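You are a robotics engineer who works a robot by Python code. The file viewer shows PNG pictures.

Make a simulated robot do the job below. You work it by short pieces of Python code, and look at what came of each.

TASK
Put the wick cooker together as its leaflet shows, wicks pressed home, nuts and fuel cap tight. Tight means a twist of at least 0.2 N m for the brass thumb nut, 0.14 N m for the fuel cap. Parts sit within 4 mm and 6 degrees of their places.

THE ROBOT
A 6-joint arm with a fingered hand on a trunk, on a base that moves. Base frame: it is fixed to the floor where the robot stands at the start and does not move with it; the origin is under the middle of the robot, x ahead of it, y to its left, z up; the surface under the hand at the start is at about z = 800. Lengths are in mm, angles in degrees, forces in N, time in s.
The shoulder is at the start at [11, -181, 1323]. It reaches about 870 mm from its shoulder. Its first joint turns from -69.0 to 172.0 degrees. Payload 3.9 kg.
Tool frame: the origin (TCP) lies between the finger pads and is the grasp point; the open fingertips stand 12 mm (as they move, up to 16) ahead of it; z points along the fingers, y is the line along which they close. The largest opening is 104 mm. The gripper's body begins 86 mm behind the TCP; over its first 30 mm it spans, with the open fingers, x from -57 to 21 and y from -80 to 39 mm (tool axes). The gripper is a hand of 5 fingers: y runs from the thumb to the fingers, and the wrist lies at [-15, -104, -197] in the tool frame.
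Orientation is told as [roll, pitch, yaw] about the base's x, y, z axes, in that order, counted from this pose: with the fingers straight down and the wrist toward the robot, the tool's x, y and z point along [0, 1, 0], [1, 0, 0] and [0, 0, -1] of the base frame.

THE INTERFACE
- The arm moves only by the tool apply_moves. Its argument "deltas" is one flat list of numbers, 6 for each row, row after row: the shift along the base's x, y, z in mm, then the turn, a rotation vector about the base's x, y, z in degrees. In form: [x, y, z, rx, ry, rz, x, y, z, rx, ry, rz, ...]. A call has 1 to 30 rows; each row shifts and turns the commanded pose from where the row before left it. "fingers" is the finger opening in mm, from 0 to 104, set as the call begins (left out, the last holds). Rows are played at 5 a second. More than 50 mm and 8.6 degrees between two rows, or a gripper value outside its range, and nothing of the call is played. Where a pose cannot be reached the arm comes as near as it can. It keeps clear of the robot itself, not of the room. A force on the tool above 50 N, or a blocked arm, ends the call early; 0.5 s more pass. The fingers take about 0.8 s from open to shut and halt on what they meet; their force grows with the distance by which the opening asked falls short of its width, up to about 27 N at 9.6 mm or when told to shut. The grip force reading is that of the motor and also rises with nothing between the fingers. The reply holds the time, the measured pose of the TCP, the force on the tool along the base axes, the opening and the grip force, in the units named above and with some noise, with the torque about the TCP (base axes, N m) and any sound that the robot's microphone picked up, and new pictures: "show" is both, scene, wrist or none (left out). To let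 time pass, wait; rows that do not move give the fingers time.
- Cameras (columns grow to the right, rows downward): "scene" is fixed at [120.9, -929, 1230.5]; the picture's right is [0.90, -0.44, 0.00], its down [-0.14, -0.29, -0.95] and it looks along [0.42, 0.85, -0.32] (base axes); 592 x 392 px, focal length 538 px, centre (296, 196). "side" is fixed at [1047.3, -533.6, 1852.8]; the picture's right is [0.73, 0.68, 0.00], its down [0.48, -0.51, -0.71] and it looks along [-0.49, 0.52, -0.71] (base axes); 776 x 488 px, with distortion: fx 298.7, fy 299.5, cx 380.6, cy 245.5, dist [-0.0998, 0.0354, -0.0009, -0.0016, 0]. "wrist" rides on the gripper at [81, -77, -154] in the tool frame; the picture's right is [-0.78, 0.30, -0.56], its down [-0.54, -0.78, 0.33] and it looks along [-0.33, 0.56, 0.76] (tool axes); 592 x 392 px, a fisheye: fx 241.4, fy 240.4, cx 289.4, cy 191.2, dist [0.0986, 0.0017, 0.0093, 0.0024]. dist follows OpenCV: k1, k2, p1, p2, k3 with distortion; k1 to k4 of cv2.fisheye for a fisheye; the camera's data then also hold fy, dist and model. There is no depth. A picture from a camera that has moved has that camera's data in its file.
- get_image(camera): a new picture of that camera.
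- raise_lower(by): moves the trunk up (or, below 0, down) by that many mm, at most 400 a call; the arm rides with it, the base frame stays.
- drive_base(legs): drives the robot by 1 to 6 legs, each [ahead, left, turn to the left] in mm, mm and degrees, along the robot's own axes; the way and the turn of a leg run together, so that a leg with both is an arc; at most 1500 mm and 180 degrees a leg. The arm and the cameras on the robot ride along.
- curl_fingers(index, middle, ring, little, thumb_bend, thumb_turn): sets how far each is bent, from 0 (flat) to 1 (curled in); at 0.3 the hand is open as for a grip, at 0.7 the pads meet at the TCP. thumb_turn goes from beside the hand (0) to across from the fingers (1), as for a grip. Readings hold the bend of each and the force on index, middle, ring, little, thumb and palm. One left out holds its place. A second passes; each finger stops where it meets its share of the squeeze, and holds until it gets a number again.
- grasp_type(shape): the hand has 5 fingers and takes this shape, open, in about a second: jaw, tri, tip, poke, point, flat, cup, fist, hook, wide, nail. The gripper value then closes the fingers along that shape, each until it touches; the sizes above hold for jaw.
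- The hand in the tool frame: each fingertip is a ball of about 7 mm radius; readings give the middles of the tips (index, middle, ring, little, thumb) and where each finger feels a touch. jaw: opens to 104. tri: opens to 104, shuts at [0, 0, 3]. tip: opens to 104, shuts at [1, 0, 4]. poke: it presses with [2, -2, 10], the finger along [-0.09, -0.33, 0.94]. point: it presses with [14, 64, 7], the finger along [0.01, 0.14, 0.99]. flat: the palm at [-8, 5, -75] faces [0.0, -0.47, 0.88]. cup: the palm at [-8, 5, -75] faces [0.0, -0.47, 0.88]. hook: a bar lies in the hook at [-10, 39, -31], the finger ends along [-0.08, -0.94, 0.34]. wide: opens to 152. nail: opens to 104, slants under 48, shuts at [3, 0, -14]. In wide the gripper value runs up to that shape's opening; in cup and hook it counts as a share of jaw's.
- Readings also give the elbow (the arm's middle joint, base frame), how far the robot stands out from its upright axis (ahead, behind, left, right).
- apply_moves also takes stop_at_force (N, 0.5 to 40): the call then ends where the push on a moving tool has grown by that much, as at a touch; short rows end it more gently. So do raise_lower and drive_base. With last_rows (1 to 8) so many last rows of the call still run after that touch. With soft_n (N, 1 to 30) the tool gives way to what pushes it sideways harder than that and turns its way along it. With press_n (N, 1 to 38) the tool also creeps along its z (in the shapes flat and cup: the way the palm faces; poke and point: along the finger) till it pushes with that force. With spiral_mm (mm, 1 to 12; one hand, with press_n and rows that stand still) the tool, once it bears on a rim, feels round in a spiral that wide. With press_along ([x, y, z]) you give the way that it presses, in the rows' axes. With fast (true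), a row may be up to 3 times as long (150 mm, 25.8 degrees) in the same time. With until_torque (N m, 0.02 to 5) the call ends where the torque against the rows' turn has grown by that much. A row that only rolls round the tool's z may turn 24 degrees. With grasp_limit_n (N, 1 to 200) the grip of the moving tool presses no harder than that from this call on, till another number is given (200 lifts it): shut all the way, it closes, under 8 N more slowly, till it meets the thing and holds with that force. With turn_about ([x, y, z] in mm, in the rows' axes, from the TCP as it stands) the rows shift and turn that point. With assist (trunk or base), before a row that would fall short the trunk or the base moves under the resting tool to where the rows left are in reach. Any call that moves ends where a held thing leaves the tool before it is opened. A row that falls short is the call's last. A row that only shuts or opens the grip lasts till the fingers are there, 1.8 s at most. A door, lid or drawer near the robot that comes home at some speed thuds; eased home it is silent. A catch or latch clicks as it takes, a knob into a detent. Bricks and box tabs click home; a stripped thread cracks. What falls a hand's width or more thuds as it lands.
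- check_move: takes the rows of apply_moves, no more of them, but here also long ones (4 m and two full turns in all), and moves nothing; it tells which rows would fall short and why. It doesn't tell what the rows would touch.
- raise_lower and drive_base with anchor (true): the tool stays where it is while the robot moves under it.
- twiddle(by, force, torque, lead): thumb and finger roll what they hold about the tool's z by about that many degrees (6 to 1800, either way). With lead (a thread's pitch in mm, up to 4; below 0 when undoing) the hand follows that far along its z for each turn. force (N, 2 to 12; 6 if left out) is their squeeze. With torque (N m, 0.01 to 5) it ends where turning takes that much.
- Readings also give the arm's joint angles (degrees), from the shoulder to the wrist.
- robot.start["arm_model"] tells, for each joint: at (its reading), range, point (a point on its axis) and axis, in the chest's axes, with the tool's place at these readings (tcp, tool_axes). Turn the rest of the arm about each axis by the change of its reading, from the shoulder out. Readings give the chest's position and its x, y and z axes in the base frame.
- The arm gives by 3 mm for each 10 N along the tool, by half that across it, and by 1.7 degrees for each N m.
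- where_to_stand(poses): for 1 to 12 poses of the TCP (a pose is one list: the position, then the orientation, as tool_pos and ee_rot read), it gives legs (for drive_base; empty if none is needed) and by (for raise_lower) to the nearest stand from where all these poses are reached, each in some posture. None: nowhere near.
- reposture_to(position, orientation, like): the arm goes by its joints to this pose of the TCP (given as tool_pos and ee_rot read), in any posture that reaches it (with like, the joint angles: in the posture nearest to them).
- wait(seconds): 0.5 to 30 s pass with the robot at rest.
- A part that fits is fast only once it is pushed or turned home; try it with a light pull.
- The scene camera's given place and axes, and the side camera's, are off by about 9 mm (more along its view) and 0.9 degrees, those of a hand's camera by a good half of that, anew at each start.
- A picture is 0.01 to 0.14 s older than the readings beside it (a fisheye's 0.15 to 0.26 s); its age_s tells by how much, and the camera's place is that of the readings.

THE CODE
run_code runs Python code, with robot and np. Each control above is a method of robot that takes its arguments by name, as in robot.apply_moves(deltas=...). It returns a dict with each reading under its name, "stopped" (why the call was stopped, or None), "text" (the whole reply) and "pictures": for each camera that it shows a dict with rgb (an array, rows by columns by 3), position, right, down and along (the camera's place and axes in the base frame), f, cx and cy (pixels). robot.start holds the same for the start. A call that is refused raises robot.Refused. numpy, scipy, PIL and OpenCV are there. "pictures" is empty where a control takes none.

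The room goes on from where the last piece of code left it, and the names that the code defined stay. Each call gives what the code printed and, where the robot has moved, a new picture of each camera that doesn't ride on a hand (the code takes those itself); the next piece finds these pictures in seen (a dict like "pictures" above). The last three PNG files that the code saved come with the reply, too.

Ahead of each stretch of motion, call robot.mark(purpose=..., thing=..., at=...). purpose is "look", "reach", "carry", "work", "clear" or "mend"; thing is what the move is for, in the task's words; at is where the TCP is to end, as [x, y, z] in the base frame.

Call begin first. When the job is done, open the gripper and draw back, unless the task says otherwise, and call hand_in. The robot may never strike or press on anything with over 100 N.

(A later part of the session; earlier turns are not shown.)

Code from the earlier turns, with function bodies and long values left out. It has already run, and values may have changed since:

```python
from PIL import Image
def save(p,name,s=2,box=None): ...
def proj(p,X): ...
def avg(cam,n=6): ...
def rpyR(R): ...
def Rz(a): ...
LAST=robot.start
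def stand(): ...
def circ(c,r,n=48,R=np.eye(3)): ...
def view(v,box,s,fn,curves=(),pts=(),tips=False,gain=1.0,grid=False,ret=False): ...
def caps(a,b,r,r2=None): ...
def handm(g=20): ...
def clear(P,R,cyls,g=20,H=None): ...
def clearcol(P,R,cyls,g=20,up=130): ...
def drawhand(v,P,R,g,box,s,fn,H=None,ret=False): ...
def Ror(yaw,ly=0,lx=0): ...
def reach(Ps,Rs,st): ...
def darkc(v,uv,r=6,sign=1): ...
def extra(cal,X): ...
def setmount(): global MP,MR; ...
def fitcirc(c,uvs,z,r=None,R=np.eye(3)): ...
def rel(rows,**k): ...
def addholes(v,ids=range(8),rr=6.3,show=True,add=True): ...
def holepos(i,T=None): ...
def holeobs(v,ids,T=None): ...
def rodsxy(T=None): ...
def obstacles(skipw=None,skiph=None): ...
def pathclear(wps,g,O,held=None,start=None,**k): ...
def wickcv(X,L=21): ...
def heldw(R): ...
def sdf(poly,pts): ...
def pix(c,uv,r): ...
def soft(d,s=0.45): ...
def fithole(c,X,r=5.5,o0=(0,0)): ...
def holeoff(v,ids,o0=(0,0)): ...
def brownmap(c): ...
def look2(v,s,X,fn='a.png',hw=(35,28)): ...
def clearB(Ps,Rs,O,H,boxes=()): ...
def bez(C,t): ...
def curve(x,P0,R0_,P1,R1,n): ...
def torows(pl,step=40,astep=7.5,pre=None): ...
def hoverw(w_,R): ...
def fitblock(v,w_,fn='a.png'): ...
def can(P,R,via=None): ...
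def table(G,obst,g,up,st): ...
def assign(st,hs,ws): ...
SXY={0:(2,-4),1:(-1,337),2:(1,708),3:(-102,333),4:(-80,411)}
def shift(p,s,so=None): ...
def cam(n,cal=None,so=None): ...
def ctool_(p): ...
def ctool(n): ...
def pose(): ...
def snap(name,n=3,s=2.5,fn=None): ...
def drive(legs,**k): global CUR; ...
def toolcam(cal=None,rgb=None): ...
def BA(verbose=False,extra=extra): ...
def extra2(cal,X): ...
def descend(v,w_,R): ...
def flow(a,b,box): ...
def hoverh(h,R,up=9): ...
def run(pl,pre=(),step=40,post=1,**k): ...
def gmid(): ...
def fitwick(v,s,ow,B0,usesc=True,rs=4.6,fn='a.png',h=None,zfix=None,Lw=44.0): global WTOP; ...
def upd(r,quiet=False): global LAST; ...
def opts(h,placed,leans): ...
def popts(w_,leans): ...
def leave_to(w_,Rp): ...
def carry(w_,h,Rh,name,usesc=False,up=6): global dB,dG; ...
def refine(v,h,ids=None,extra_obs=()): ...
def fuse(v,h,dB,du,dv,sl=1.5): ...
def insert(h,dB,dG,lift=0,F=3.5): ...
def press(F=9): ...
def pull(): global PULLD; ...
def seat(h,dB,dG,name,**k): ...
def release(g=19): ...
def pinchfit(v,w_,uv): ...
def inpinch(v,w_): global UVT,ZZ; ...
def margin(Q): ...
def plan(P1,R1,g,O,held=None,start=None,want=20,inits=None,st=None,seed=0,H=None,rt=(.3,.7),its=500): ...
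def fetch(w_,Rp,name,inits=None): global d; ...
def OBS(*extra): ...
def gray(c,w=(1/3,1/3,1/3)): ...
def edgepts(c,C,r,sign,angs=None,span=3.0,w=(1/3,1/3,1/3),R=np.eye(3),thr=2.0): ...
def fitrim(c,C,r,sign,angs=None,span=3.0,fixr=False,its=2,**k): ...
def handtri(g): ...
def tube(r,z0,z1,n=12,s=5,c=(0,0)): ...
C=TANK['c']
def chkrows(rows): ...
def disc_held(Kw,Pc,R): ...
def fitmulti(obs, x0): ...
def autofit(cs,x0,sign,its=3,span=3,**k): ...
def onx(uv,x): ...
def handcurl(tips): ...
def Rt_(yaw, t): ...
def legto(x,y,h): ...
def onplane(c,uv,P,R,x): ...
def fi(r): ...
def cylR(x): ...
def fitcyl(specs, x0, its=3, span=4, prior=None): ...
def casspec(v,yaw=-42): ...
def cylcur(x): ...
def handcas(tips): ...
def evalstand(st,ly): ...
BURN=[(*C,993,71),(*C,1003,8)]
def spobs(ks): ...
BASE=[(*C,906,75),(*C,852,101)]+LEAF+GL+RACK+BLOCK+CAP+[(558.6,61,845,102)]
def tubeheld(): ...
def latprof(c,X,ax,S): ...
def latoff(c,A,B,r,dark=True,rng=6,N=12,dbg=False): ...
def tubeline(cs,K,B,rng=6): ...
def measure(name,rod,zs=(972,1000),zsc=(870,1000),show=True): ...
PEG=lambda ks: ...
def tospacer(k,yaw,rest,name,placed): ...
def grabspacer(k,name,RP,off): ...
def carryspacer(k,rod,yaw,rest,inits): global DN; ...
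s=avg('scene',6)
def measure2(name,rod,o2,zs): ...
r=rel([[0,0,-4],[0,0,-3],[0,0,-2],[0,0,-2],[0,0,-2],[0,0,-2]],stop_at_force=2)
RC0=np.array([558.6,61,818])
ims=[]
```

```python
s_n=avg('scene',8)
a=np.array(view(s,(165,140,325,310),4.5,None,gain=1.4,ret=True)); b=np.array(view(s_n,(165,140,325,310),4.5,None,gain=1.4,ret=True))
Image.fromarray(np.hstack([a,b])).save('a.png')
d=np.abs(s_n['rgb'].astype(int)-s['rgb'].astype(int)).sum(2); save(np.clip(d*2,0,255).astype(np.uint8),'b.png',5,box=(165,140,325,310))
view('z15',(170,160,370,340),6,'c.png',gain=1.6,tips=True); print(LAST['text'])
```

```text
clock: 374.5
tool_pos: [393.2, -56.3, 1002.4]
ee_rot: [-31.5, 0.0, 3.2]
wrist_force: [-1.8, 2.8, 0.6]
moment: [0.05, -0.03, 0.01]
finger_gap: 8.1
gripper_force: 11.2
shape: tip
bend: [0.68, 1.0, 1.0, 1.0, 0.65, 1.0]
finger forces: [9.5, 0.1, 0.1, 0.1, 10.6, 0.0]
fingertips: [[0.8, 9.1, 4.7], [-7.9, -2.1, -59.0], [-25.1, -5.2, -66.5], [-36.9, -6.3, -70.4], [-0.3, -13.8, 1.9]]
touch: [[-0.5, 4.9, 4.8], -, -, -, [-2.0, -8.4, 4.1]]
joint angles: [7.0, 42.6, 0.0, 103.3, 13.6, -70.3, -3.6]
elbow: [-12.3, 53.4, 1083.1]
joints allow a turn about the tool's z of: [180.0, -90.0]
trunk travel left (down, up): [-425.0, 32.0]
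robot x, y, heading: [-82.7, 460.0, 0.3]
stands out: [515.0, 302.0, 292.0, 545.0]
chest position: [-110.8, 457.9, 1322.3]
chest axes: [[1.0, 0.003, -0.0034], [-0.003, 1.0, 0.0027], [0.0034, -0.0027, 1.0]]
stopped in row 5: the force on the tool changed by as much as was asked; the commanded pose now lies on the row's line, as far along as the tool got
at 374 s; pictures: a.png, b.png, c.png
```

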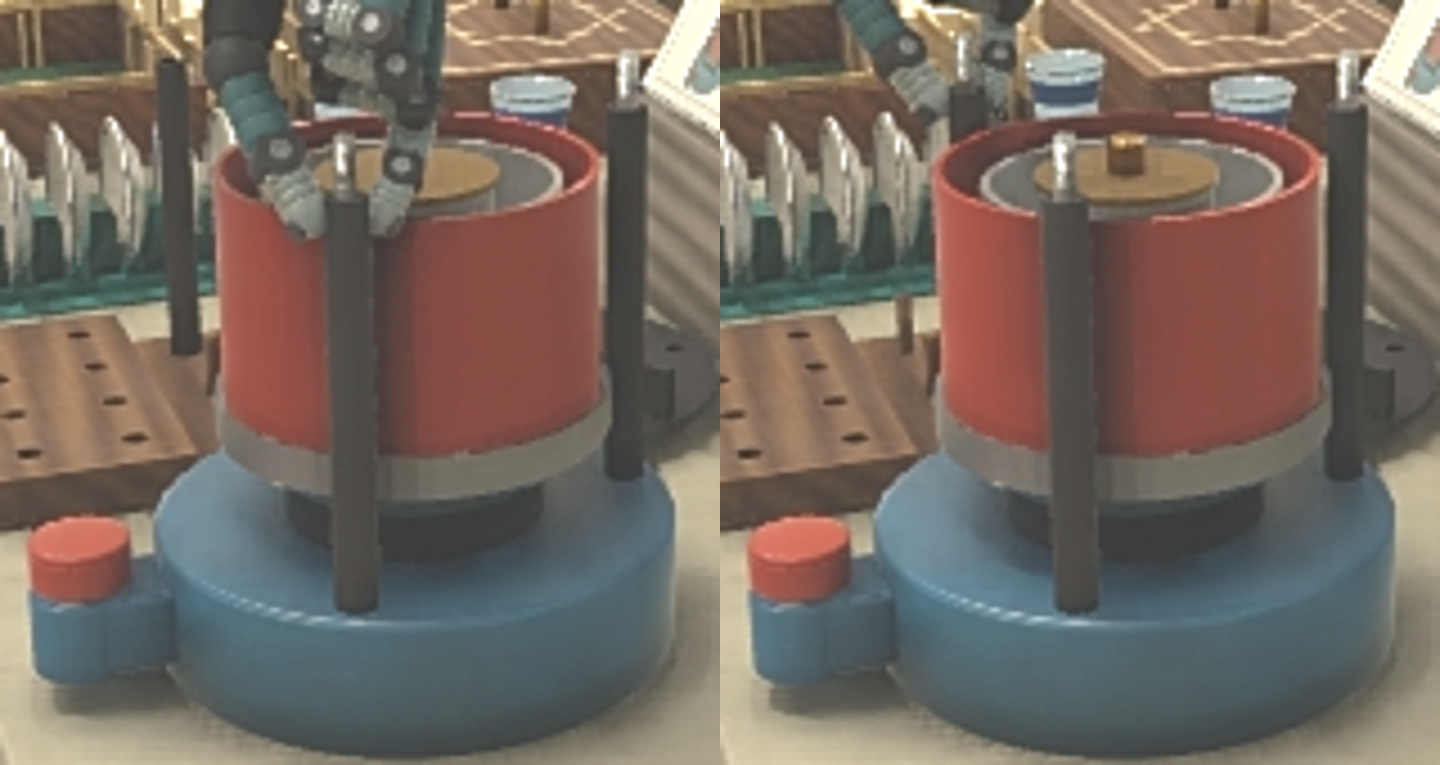

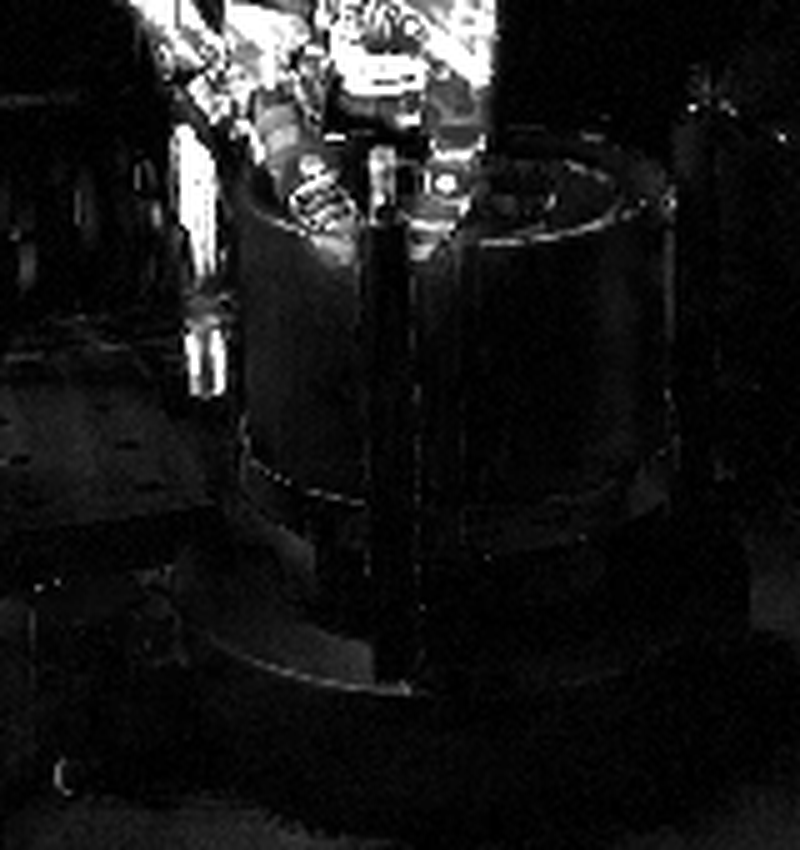

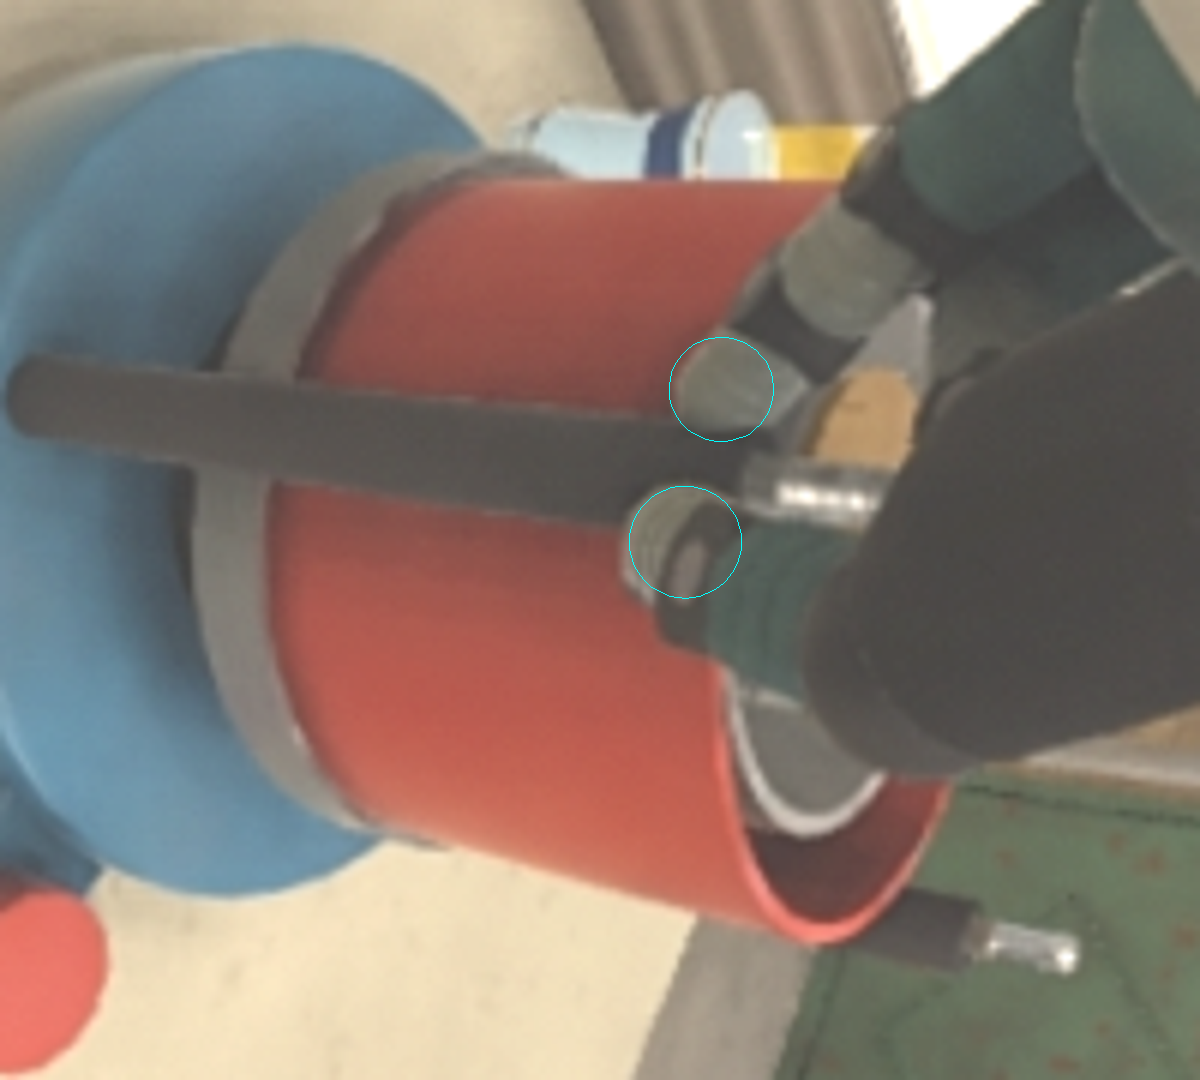

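```python
robot.mark(purpose='clear',thing='spacer tube',at=[393,-55,1042])
r=rel([[0,1.2,0],[0,0.6,1.5]],fingers=28,grasp_limit_n=20); fi(r)
VR=['u3','x4','z3','z12','w1','z15','u4']
cs=[cam(v) for v in VR]
for v in VR:
    print(v,end=' '); fitrim(cam(v),[558.6,61,818],55,-1,span=5,its=3,thr=3)
def ringmodel(c,a,z,ri=23,ro=98,h=23,t=5,R=np.eye(3),RI=55,RO=100):
    c=np.r_[c[:2],z]; L=[circ(c,RI,R=R),circ(c,RO,R=R,n=72)]
    for k in range(3):
        A=R@Rz(a+120*k); L.append(circ(c+A@[86,0,0],5,R=R,n=16)); A=R@Rz(a+60+120*k)
        for zz in (0,h): L.append(c+np.array([[ri,-t/2,zz],[ro,-t/2,zz],[ro,t/2,zz],[ri,t/2,zz],[ri,-t/2,zz]])@A.T)
    return L
ims=[]
for v,h in (('u3',80),('z6',75),('z15',75),('z1',75)):
    uv=proj(cam(v),RC0)[0]; box=(int(uv[0]-h),int(uv[1]-h),int(uv[0]-h)+2*h,int(uv[1]-h)+2*h)
    ims.append(np.array(Image.fromarray(np.array(view(v,box,760/(2*h),None,curves=ringmodel(RC0,-5.7,818),ret=True,gain=1.9))).resize((760,760))))
Image.fromarray(np.vstack([np.hstack(ims[:2]),np.hstack(ims[2:])])).save('b.png')
```

```text
t 375.4 P [394.4, -57.9, 1003.6] rpy [-31.6, -0.1, 3.2] F [0.4, 0.4, 0.8] M [0.02, -0.02, 0.0] gap 28.2 gf 0.1 heard None stop 
  tips [[0.2, 21.0, 3.7], [-7.5, -3.5, -54.3], [-24.9, -6.8, -61.7], [-36.9, -6.8, -66.9], [-0.3, -23.5, 3.6]] 
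  f [0.0, 0.0, 0.0, 0.1, 0.0, 0.1] touch None bend [0.58, 0.97, 0.99, 1.0, 0.57, 1.0] meanF None
u3 rim [556.6  60.  818. ] r 55.67 n 34 mad 0.35
x4 rim [557.5  60.5 818. ] r 55.91 n 33 mad 0.13
z3 rim [559.1  59.3 818. ] r 55.76 n 32 mad 0.23
z12 rim [556.6  61.8 818. ] r 55.80 n 35 mad 0.21
w1 rim [560.8  62.3 818. ] r 54.69 n 36 mad 0.60
z15 rim [554.4  61.9 818. ] r 55.41 n 29 mad 0.36
u4 rim [557.2  60.7 818. ] r 55.58 n 31 mad 0.39
at 375 s; pictures: scene, side, b.png
```

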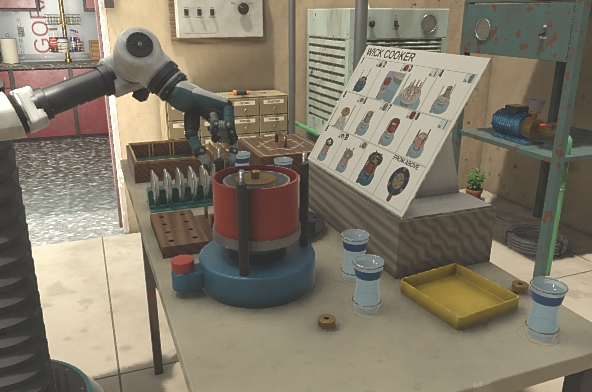

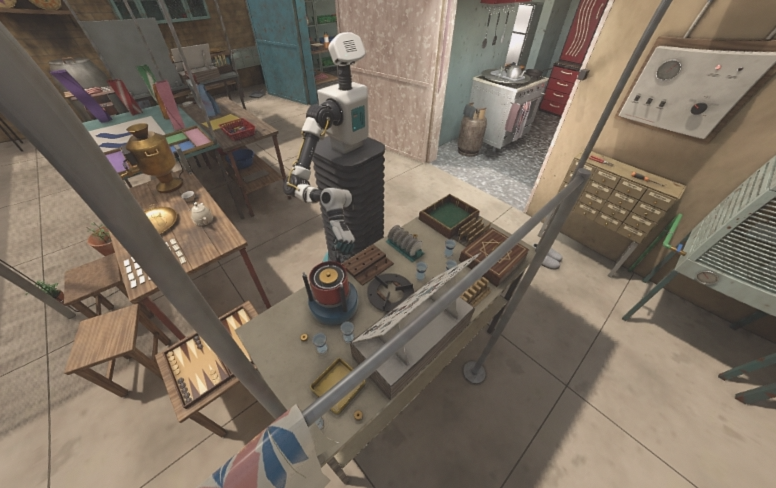

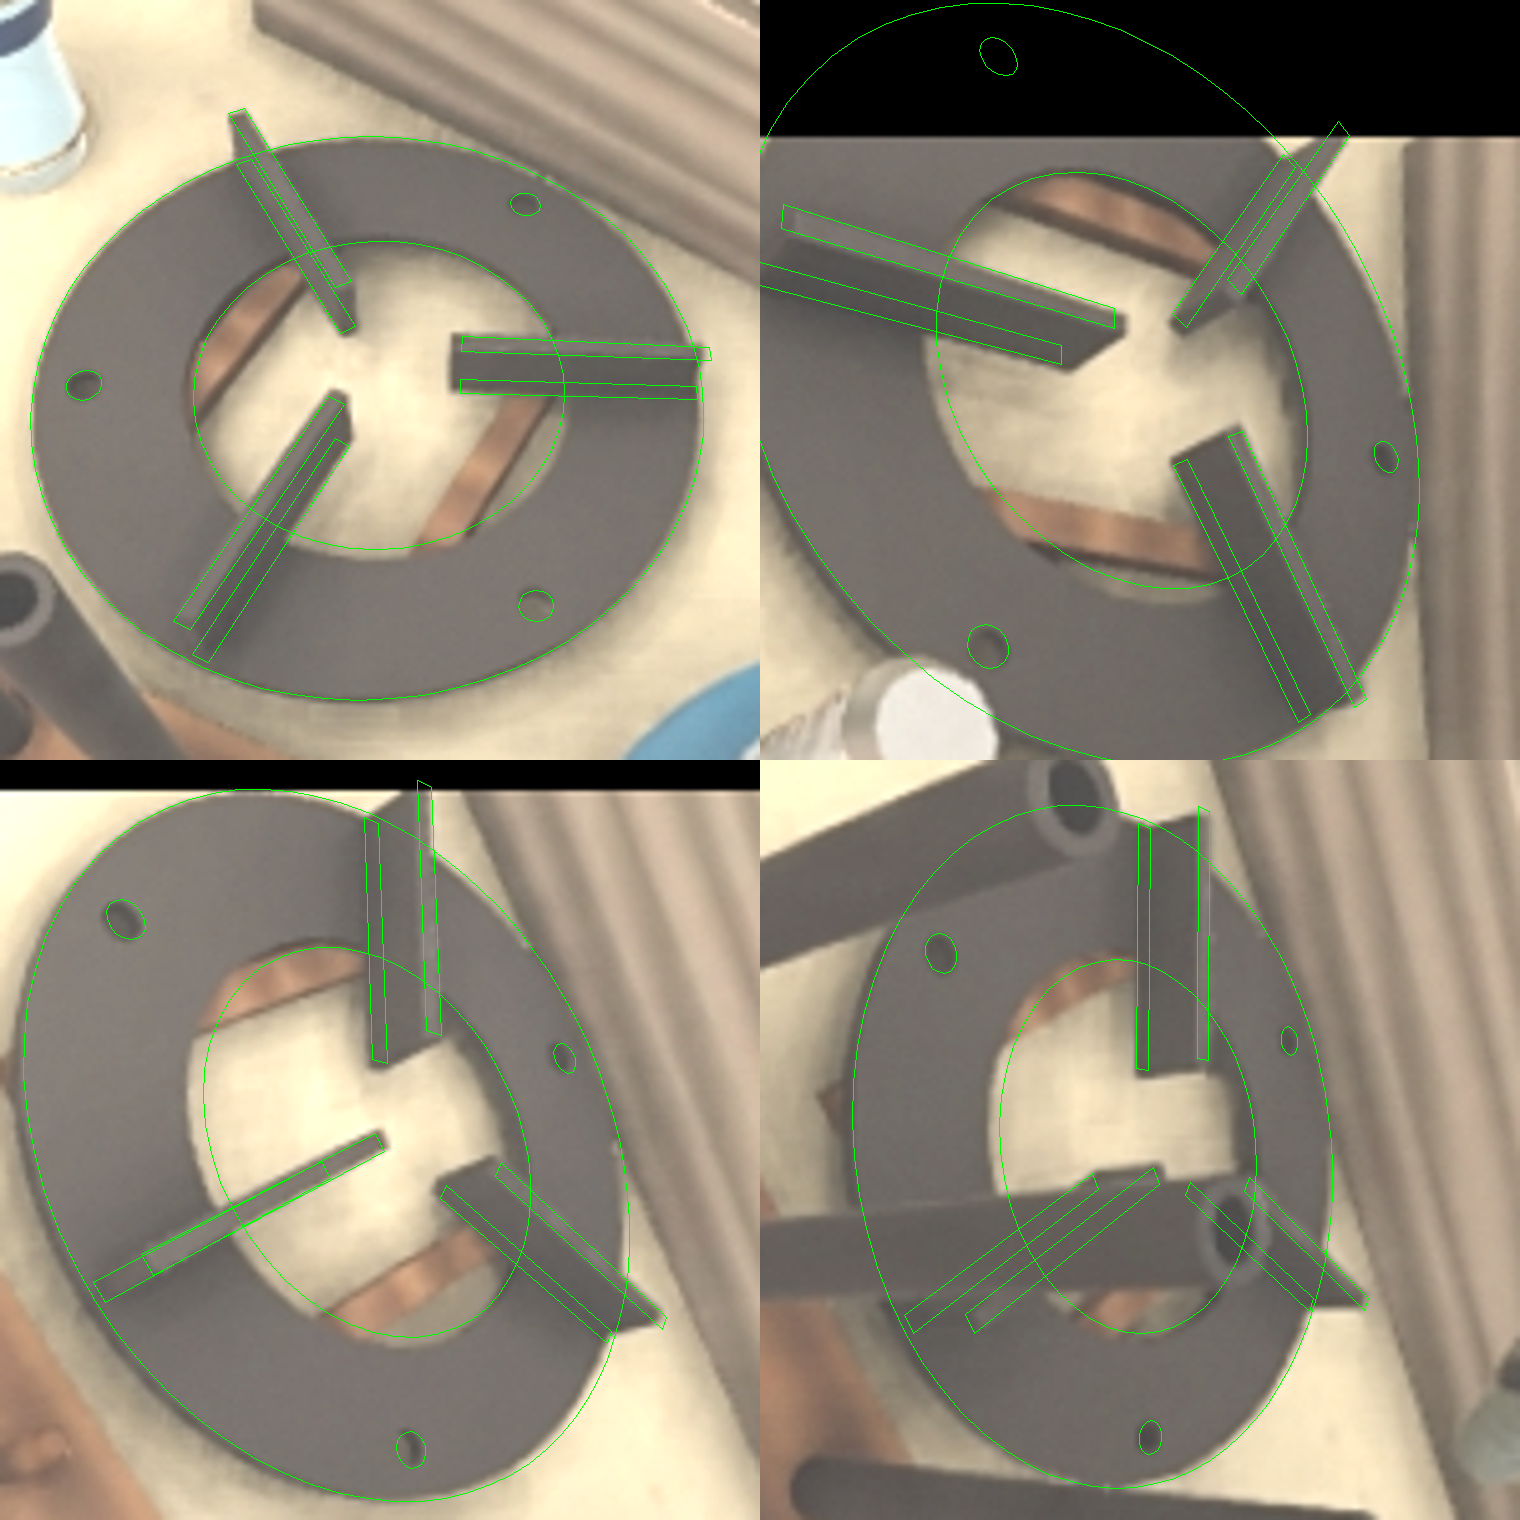

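```python
import inspect
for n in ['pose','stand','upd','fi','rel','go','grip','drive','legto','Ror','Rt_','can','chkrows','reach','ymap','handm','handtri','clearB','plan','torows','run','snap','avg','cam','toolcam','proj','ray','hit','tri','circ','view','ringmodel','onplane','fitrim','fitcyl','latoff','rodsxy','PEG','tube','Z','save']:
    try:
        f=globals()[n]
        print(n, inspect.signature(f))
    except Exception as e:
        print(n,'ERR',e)
print(pose()); print(stand())
print(LAST['text'])
print(BASE); print(BURN); print(rodsxy())
```

```text
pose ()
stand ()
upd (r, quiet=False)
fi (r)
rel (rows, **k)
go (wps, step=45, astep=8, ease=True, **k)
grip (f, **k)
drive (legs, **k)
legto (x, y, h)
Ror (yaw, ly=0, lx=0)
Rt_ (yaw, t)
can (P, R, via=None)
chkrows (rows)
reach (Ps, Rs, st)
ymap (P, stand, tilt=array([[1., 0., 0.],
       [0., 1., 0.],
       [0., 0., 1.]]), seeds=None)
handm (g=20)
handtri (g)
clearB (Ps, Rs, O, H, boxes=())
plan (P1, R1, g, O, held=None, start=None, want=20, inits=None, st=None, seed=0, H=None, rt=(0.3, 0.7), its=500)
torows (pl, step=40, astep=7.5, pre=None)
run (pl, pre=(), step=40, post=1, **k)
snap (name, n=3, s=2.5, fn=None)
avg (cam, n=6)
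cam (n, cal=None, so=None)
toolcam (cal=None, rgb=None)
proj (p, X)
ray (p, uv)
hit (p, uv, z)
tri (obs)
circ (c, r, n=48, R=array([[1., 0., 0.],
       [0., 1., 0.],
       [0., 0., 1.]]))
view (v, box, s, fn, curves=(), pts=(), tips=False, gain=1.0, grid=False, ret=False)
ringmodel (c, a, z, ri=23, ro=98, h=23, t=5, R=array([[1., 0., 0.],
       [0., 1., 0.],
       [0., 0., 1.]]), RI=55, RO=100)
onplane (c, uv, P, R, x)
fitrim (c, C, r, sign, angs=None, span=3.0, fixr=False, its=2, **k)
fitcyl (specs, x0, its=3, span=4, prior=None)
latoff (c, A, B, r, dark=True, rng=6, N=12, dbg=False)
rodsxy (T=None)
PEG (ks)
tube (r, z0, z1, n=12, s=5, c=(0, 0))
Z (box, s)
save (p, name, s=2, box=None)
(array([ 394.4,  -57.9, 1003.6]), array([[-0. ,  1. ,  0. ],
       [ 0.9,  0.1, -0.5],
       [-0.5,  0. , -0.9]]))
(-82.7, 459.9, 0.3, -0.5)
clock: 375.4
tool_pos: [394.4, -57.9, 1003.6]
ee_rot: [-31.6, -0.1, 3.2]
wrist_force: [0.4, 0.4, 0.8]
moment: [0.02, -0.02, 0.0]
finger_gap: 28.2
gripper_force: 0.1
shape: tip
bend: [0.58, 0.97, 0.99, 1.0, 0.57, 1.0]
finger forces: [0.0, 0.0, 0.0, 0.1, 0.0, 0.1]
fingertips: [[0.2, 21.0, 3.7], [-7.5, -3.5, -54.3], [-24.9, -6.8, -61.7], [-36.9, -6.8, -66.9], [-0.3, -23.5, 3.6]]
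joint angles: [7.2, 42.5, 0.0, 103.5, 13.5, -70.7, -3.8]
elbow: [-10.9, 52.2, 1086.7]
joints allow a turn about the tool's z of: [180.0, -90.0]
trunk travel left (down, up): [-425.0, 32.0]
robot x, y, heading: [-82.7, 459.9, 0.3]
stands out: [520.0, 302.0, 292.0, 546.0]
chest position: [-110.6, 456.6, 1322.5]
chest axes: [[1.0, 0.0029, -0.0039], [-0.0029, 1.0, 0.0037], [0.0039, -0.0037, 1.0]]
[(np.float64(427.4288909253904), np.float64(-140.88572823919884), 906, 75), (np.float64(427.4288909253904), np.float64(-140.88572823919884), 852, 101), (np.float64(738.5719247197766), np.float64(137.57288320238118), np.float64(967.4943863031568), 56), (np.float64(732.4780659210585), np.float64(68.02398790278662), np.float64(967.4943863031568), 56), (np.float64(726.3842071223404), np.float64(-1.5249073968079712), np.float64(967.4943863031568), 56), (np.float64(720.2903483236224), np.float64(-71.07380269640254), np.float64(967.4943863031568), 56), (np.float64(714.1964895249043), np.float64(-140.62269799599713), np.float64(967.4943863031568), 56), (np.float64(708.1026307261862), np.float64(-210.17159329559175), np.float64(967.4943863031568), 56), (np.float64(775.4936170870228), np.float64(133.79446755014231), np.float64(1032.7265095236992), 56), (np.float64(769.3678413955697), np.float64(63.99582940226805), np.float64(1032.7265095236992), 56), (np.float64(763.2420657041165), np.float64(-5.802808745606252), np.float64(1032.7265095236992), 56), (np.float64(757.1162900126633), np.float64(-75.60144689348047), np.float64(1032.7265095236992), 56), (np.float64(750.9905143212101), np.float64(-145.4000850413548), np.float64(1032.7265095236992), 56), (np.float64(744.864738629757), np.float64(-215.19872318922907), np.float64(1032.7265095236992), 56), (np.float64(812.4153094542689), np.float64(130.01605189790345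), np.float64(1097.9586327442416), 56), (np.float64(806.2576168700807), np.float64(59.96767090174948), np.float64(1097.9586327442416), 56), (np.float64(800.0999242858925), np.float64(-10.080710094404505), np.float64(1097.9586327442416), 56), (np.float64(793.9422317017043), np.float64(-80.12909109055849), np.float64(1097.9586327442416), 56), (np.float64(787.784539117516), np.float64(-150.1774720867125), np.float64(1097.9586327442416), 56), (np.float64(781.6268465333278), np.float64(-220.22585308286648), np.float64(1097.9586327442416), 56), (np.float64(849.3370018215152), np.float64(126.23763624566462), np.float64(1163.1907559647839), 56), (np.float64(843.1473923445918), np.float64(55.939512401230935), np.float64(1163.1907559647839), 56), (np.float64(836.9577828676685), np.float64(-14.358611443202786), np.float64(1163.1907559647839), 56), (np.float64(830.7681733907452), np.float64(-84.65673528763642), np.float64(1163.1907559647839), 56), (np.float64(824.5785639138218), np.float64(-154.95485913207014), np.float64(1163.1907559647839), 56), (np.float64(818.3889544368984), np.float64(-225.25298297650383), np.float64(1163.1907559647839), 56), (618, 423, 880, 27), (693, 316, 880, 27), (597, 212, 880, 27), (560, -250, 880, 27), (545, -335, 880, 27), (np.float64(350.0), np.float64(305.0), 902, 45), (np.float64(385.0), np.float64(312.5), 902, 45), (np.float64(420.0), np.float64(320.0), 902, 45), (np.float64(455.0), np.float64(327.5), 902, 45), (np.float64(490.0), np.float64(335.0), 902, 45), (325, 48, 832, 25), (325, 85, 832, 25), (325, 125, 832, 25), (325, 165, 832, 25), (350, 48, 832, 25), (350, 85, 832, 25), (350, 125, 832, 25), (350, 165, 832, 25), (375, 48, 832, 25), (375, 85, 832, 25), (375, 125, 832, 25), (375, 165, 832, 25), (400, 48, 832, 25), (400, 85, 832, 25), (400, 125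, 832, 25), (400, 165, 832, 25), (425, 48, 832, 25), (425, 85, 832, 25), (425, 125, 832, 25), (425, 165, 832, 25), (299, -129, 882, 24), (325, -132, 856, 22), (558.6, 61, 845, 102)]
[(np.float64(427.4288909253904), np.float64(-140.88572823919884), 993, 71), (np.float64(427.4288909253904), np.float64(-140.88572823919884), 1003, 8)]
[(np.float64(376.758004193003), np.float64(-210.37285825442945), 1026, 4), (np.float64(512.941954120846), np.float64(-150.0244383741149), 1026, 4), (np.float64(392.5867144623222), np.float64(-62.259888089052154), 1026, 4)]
at 375 s; pictures: none, as the robot has not moved
```

```python
s1=avg('scene',4); s2=avg('side',4)
save(s1,'a.png',2); save(s2,'b.png',2)
```

```text
at 375 s; pictures: a.png, b.png
```

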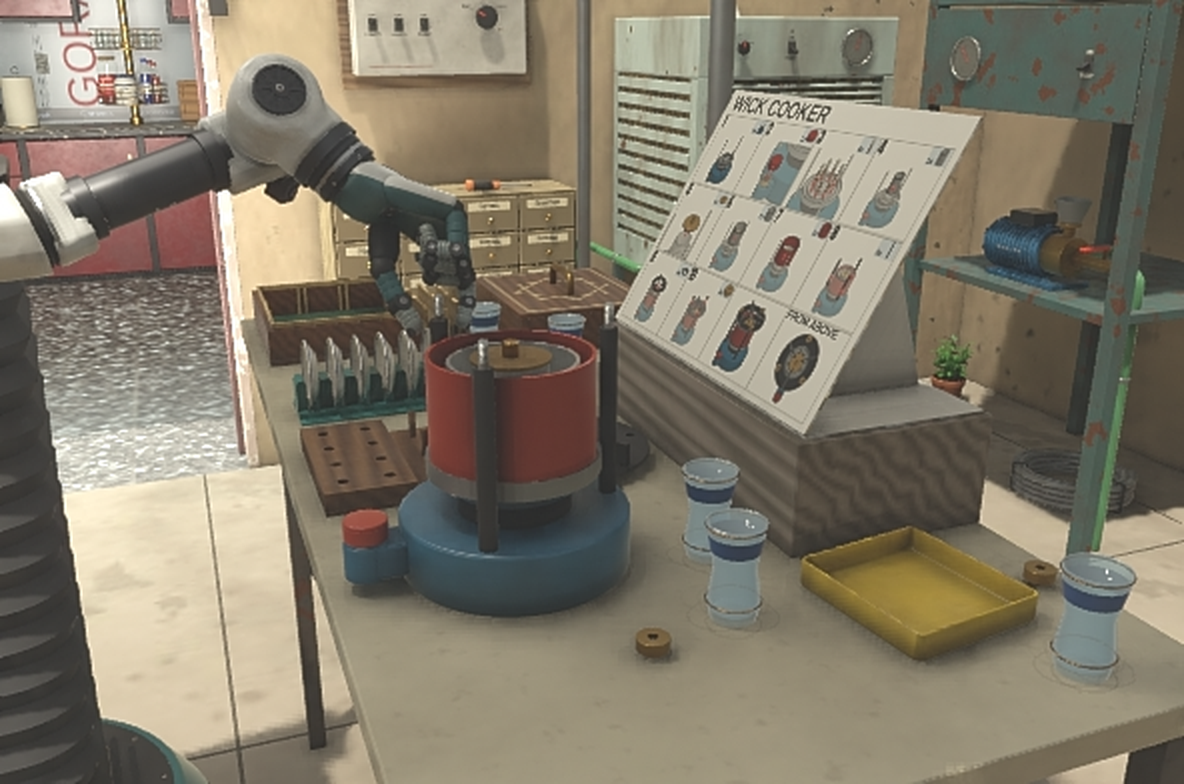

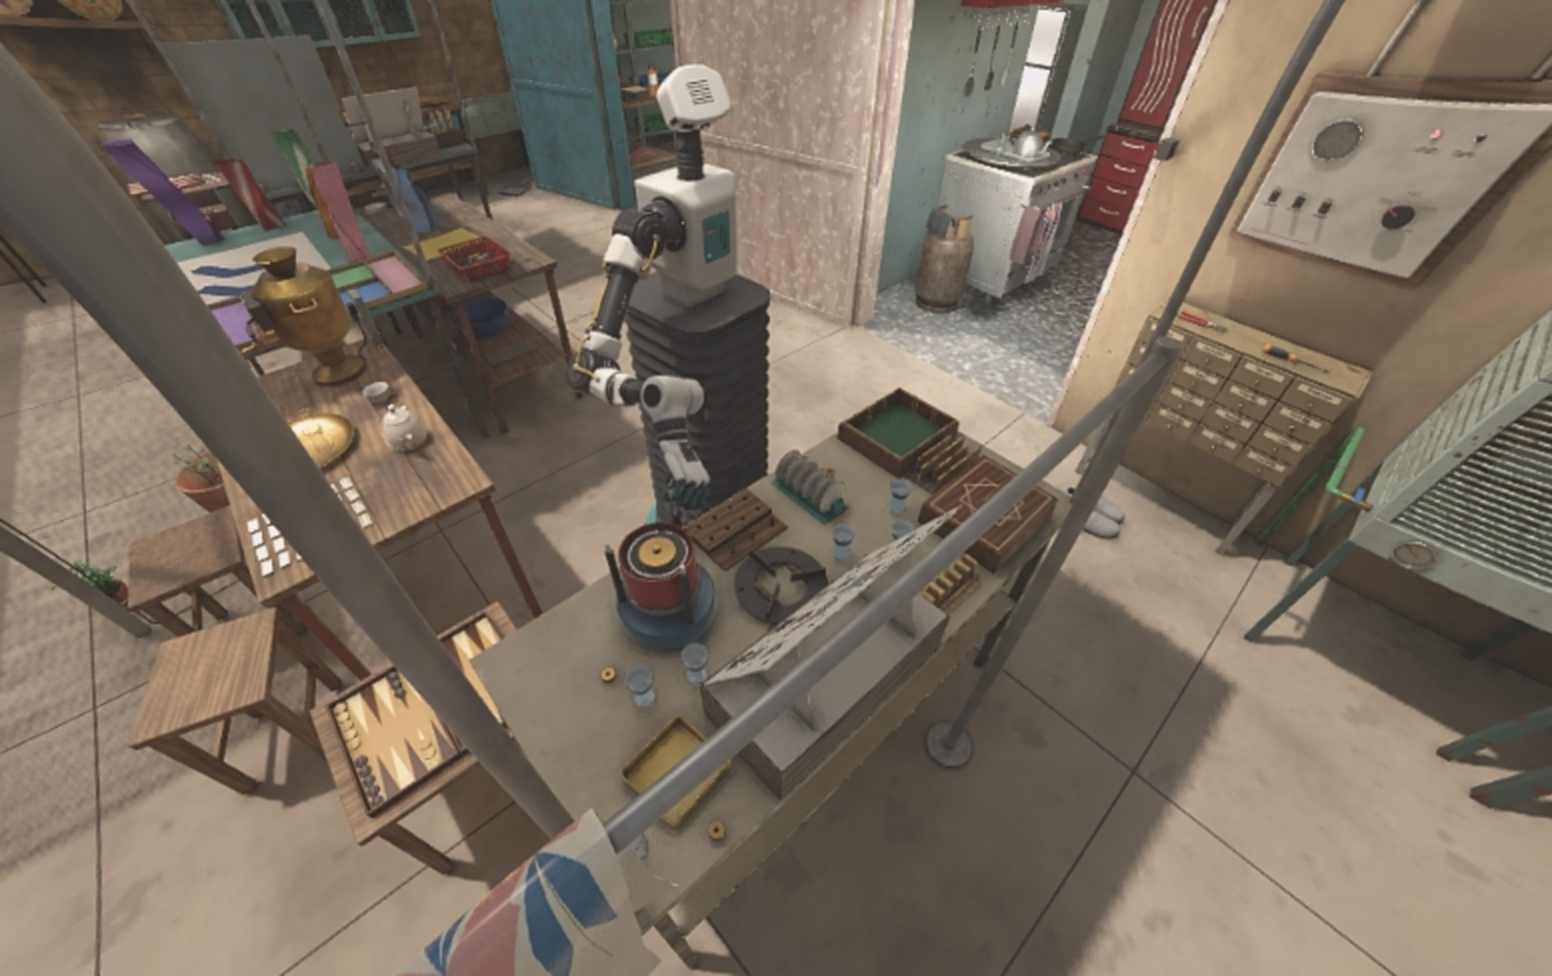

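```python
st=stand()
for yaw in (-66,54):
  for lx in (0,):
    R=Ror(yaw)
    print(yaw, np.round(R,2).tolist())
    for nm,P in (('pick',np.r_[RC0[:2],820]+R@[0,60,0]),('pickup',np.r_[RC0[:2],900]+R@[0,60,0]),('over',np.r_[RC0[:2],1050]+R@[0,60,0]),('placehi',np.r_[C[:2],1045]+R@[0,60,0]),('place',np.r_[C[:2],1013]+R@[0,60,0])):
        m,Q=reach([P],[R],st); print(nm,np.round(P),np.round(m,1),np.round(Q[0]), can(P,R,via=[([394,-58,1060],pose()[1])]))
view('z15',(0,0,592,392),2,'a.png',curves=ringmodel(RC0,-5.7,818),gain=1.5)
view('x4',(0,0,592,392),2,'b.png',gain=1.5)
view('z6',(0,0,592,392),2,'c.png',gain=1.5)
```

```text
-66 [[0.91, 0.41, 0.0], [0.41, -0.91, 0.0], [0.0, 0.0, -1.0]]
pick [583.   6. 820.] [-99.] [ 59.  10.   0.   2. -28. -42.  71.] would fall short: row 2 (row 2: the arm is stretched; short by 62.0 mm and 15.0 degrees; the last pose is in reach with the trunk moved by -200.0 mm; with assist the robot looks for a place from which the rows are in reach)
pickup [583.   6. 900.] [-99.] [ 65.  11.   0.   2. -30. -49.  70.] would fall short: row 2 (row 2: joint 3 at its end (1 is at the shoulder); short by 26.0 mm and 8.0 degrees; the last pose is in reach with the trunk moved by -50.0 mm; with assist the robot looks for a place from which the rows are in reach)
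over [ 583.    6. 1050.] [16.6] [ 71.  13.   0.  19. -27. -69.  60.] every row is in reach
placehi [ 452. -196. 1045.] [35.4] [ 53.  37.   0.  42.  -2. -72.  41.] every row is in reach
place [ 452. -196. 1013.] [36.3] [ 52.  36.   0.  39.  -3. -67.  43.] every row is in reach
54 [[-0.81, 0.59, 0.0], [0.59, 0.81, 0.0], [0.0, 0.0, -1.0]]
pick [594. 110. 820.] [-99.] [ 66.  16.   0.   2.  43. -63. -89.] would fall short: row 2 (row 2: the arm is stretched; short by 87.0 mm and 14.0 degrees; the last pose is in reach with the trunk moved by -300.0 mm; with assist the robot looks for a place from which the rows are in reach)
pickup [594. 110. 900.] [-99.] [ 73.  17.   0.   2.  41. -68. -86.] would fall short: row 2 (row 2: the arm is stretched; short by 55.0 mm and 10.0 degrees; the last pose is in reach with the trunk moved by -200.0 mm; with assist the robot looks for a place from which the rows are in reach)
over [ 594.  110. 1050.] [-99.] [ 85.  18.   0.   2.  36. -78. -79.] would fall short: row 2 (row 2: the arm is stretched; short by 24.0 mm and 5.0 degrees; no clear posture reaches the last pose from here; it does with the base 100.0 mm ahead and 0.0 to the left; it does with the tool turned by [-18.0, -24.0, 0.0] degrees about the base axes; with assist the robot looks for a place from which the rows are in reach)
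placehi [ 463.  -92. 1045.] [-99.] [ 73.  39.   0.  20.  47. -96. -89.] would fall short: row 2 (row 2: the arm is stretched; short by 9.0 mm and 6.0 degrees; no clear posture reaches the last pose from here; it does with the base 71.0 mm ahead and -71.0 to the left; it does with the tool turned by [-18.0, -24.0, 0.0] degrees about the base axes; with assist the robot looks for a place from which the rows are in reach)
place [ 463.  -92. 1013.] [-99.] [ 70.  38.   0.  18.  47. -96. -93.] would fall short: row 2 (row 2: the arm is stretched; short by 11.0 mm and 7.0 degrees; no clear posture reaches the last pose from here; it does with the base 71.0 mm ahead and -71.0 to the left; it does with the tool turned by [-18.0, -24.0, 0.0] degrees about the base axes; with assist the robot looks for a place from which the rows are in reach)
at 375 s; pictures: scene, side, a.png, b.png, c.png
```

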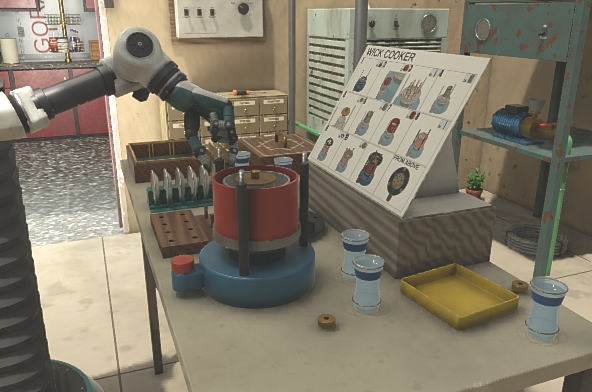

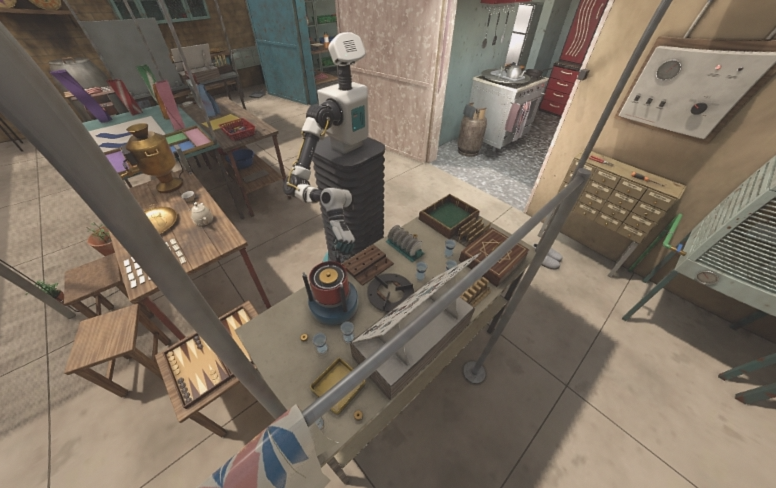

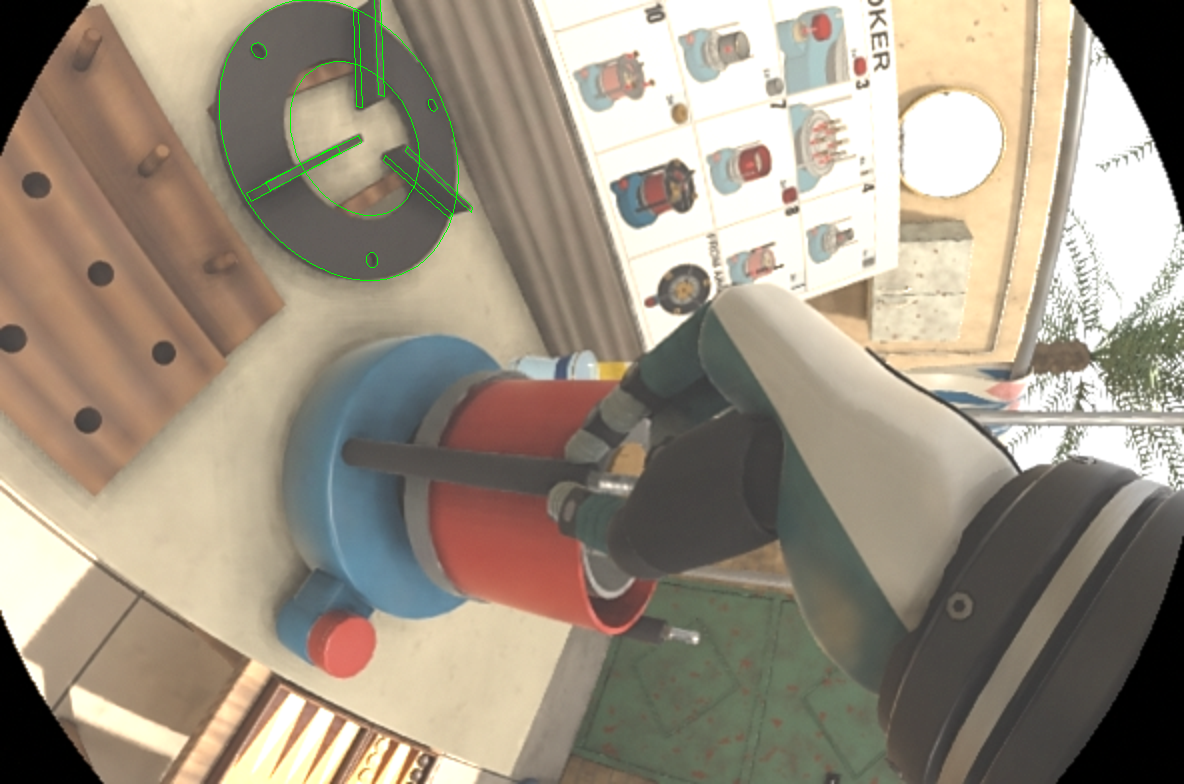

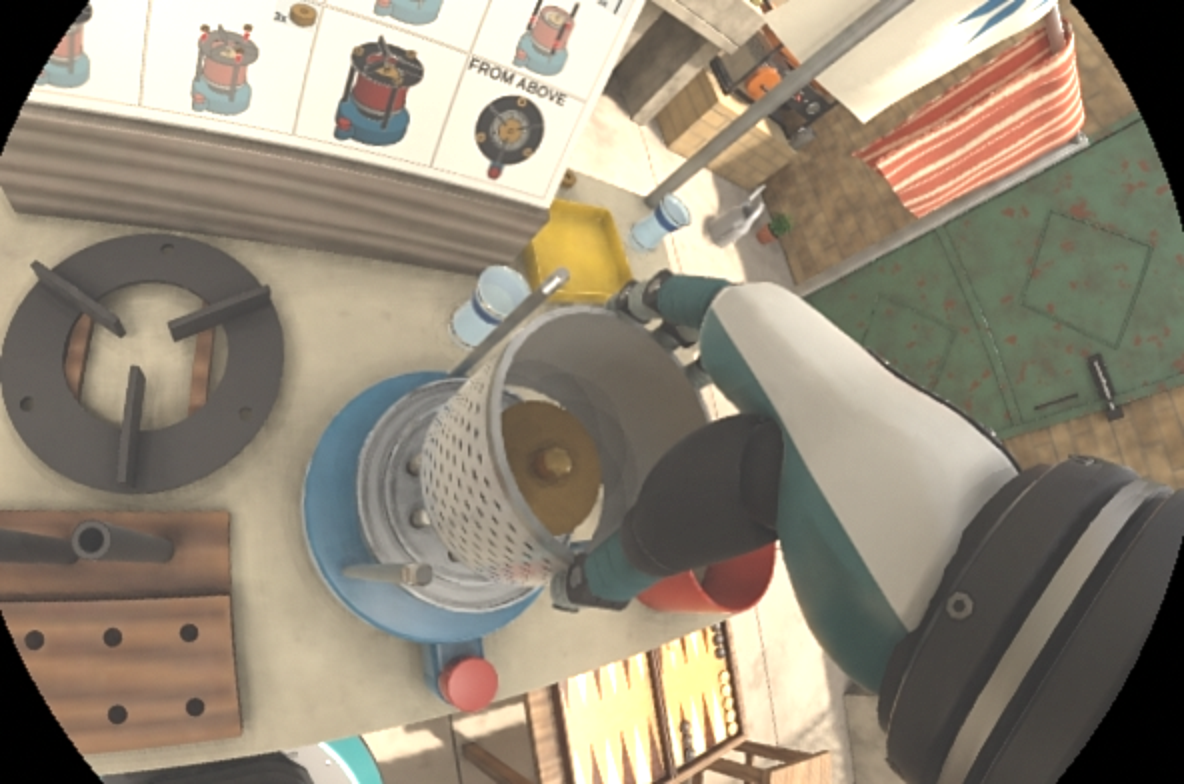

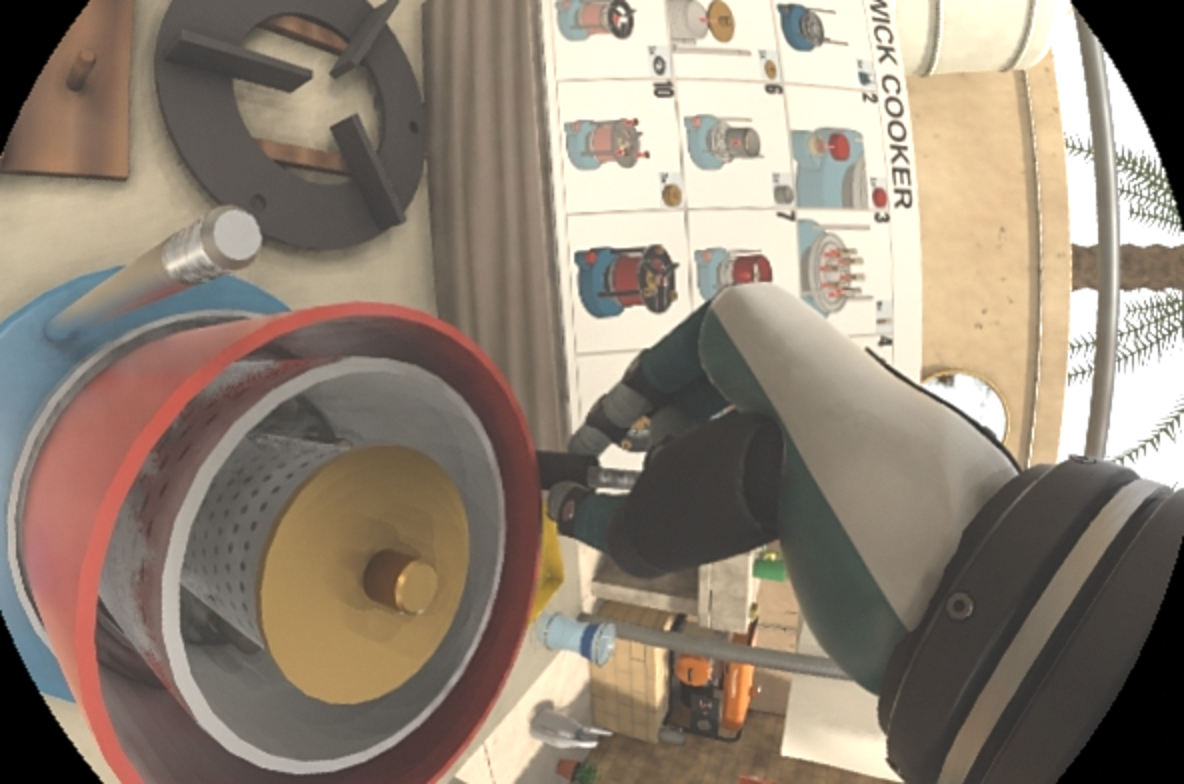

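```python
print([k for k in robot.start.keys()])
print(robot.start['arm_model'])
print(SXY)
R=Rt_(-66,4)
Ps=[np.r_[RC0[:2]+(Ror(-66)@[0,60,0])[:2],z] for z in (820,900,1050)]+[np.r_[C[:2]+(Ror(-66)@[0,60,0])[:2],z] for z in (1050,1013)]
for x in (-83,-50,-20,0):
  for y in (460,420,380,340,300):
    for h in (0,):
      print(x,y,h,[np.round(reach(Ps,[R]*5,(x,y,h,t))[0]).astype(int).tolist() for t in (-0.5,-60,-120)])
print(robot.where_to_stand(poses=[list(map(float,np.r_[P,rpyR(R)])) for P in Ps])['text'])
Pn=[809,-371.6,812]
for yaw in (0,-45,-90,45,90):
    print(yaw,robot.where_to_stand(poses=[Pn+[0,0,yaw]])['text'].split('\n')[0])
```

```text
['stopped', 'text', 'clock', 'tool_pos', 'ee_rot', 'wrist_force', 'moment', 'finger_gap', 'gripper_force', 'shape', 'bend', 'finger forces', 'fingertips', 'joint angles', 'elbow', 'trunk travel left (down, up)', 'robot x, y, heading', 'stands out', 'chest position', 'chest axes', 'pictures', 'arm_model']
{'at': [20.09, 26.58, 0.0, 120.4, 25.63, -100.33, 13.12], 'range': [[-66.0, 170.0], [-23.0, 147.0], [0.0, 0.0], [2.0, 144.0], [-164.0, 164.0], [-115.0, 115.0], [-172.0, 172.0]], 'point': [[39.1, -107.7, 1.4], [39.1, -177.4, 1.6], [69.6, -222.1, -81.6], [169.0, -326.3, -265.6], [254.5, -315.7, -212.1], [400.6, -328.7, -54.6], [433.8, -328.9, -98.4]], 'axis': [[0.0, -1.0, 0.0029], [-0.9389, -0.001, -0.3441], [0.0, 0.0, 0.0], [-0.154, -0.8931, 0.4227], [0.6542, 0.2285, 0.721], [0.1815, -0.9728, 0.1435], [0.6051, -0.0046, -0.7962]], 'slides': [False, False, False, False, False, False, False], 'tcp': [505.8, -314.8, -251.5], 'tool_axes': [[-0.0008, 1.0, -0.0063], [1.0, 0.0008, 0.0041], [0.0041, -0.0063, -1.0]]}
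{0: (2, -4), 1: (-1, 337), 2: (1, 708), 3: (-102, 333), 4: (-80, 411), 5: (-49.4, 145.0), 6: (-176.9, 212.0), 7: (-82.7, 460.1)}
-83 460 0 [[-99, -99, -99, 31, 26], [-99, -99, -99, 34, 33], [-99, -99, -99, 31, 34]]
-83 420 0 [[-99, -99, 20, 34, 38], [-99, -99, 24, 27, 31], [-99, 12, 22, 23, 25]]
-83 380 0 [[-99, -99, 28, 27, 32], [-99, -99, 28, 21, 25], [-99, 25, 24, 16, 19]]
-83 340 0 [[-99, -99, 24, 22, 27], [-99, 16, 25, 16, 19], [1, 24, 21, 11, 13]]
-83 300 0 [[-99, -99, 20, 18, 22], [-99, 20, 21, 11, 15], [13, 20, 18, 6, 9]]
-50 460 0 [[-99, -99, 33, 31, 33], [-99, 24, 27, 28, 31], [16, 35, 23, 23, 26]]
-50 420 0 [[-99, 13, 29, 28, 33], [-99, 29, 23, 21, 25], [29, 30, 18, 16, 19]]
-50 380 0 [[-99, 25, 25, 22, 27], [15, 25, 19, 16, 20], [24, 26, 15, 10, 13]]
-50 340 0 [[-99, 20, 22, 18, 22], [21, 20, 17, 11, 15], [20, 21, 12, 5, 8]]
-50 300 0 [[-99, 16, 17, 13, 18], [17, 16, 15, 6, 11], [16, 17, 11, 1, 4]]
-20 460 0 [[-99, 31, 26, 26, 28], [25, 32, 20, 24, 26], [32, 29, 15, 18, 21]]
-20 420 0 [[-99, 27, 22, 25, 29], [27, 28, 16, 18, 22], [27, 26, 12, 12, 15]]
-20 380 0 [[17, 22, 20, 20, 24], [22, 23, 14, 12, 17], [23, 23, 9, 6, 10]]
-20 340 0 [[19, 18, 18, 15, 20], [18, 18, 12, 7, 12], [18, 20, 7, 1, 5]]
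-20 300 0 [[15, 13, 15, 10, 15], [13, 14, 10, 3, 7], [14, 15, 5, -99, 0]]
0 460 0 [[12, 30, 22, 22, 24], [30, 32, 16, 21, 22], [31, 25, 11, 16, 19]]
0 420 0 [[26, 26, 19, 23, 25], [25, 27, 13, 17, 21], [26, 22, 8, 10, 14]]
0 380 0 [[21, 21, 16, 19, 24], [21, 22, 10, 11, 16], [22, 20, 5, 4, 9]]
0 340 0 [[17, 17, 15, 14, 19], [16, 17, 9, 6, 11], [17, 18, 4, -99, 3]]
0 300 0 [[13, 12, 14, 9, 14], [12, 12, 8, 1, 6], [12, 14, 2, -99, -99]]
legs: [[150.0, -150.0, 0.0]]
by: 0.0
0 legs: [[225.0, -450.0, 0.0]]
-45 legs: [[225.0, -450.0, 0.0]]
-90 legs: [[225.0, -450.0, 0.0], [0.0, 0.0, 30.0]]
45 legs: [[225.0, -525.0, 0.0]]
90 legs: [[1200.0, -525.0, 0.0]]
at 375 s; pictures: scene, side
```

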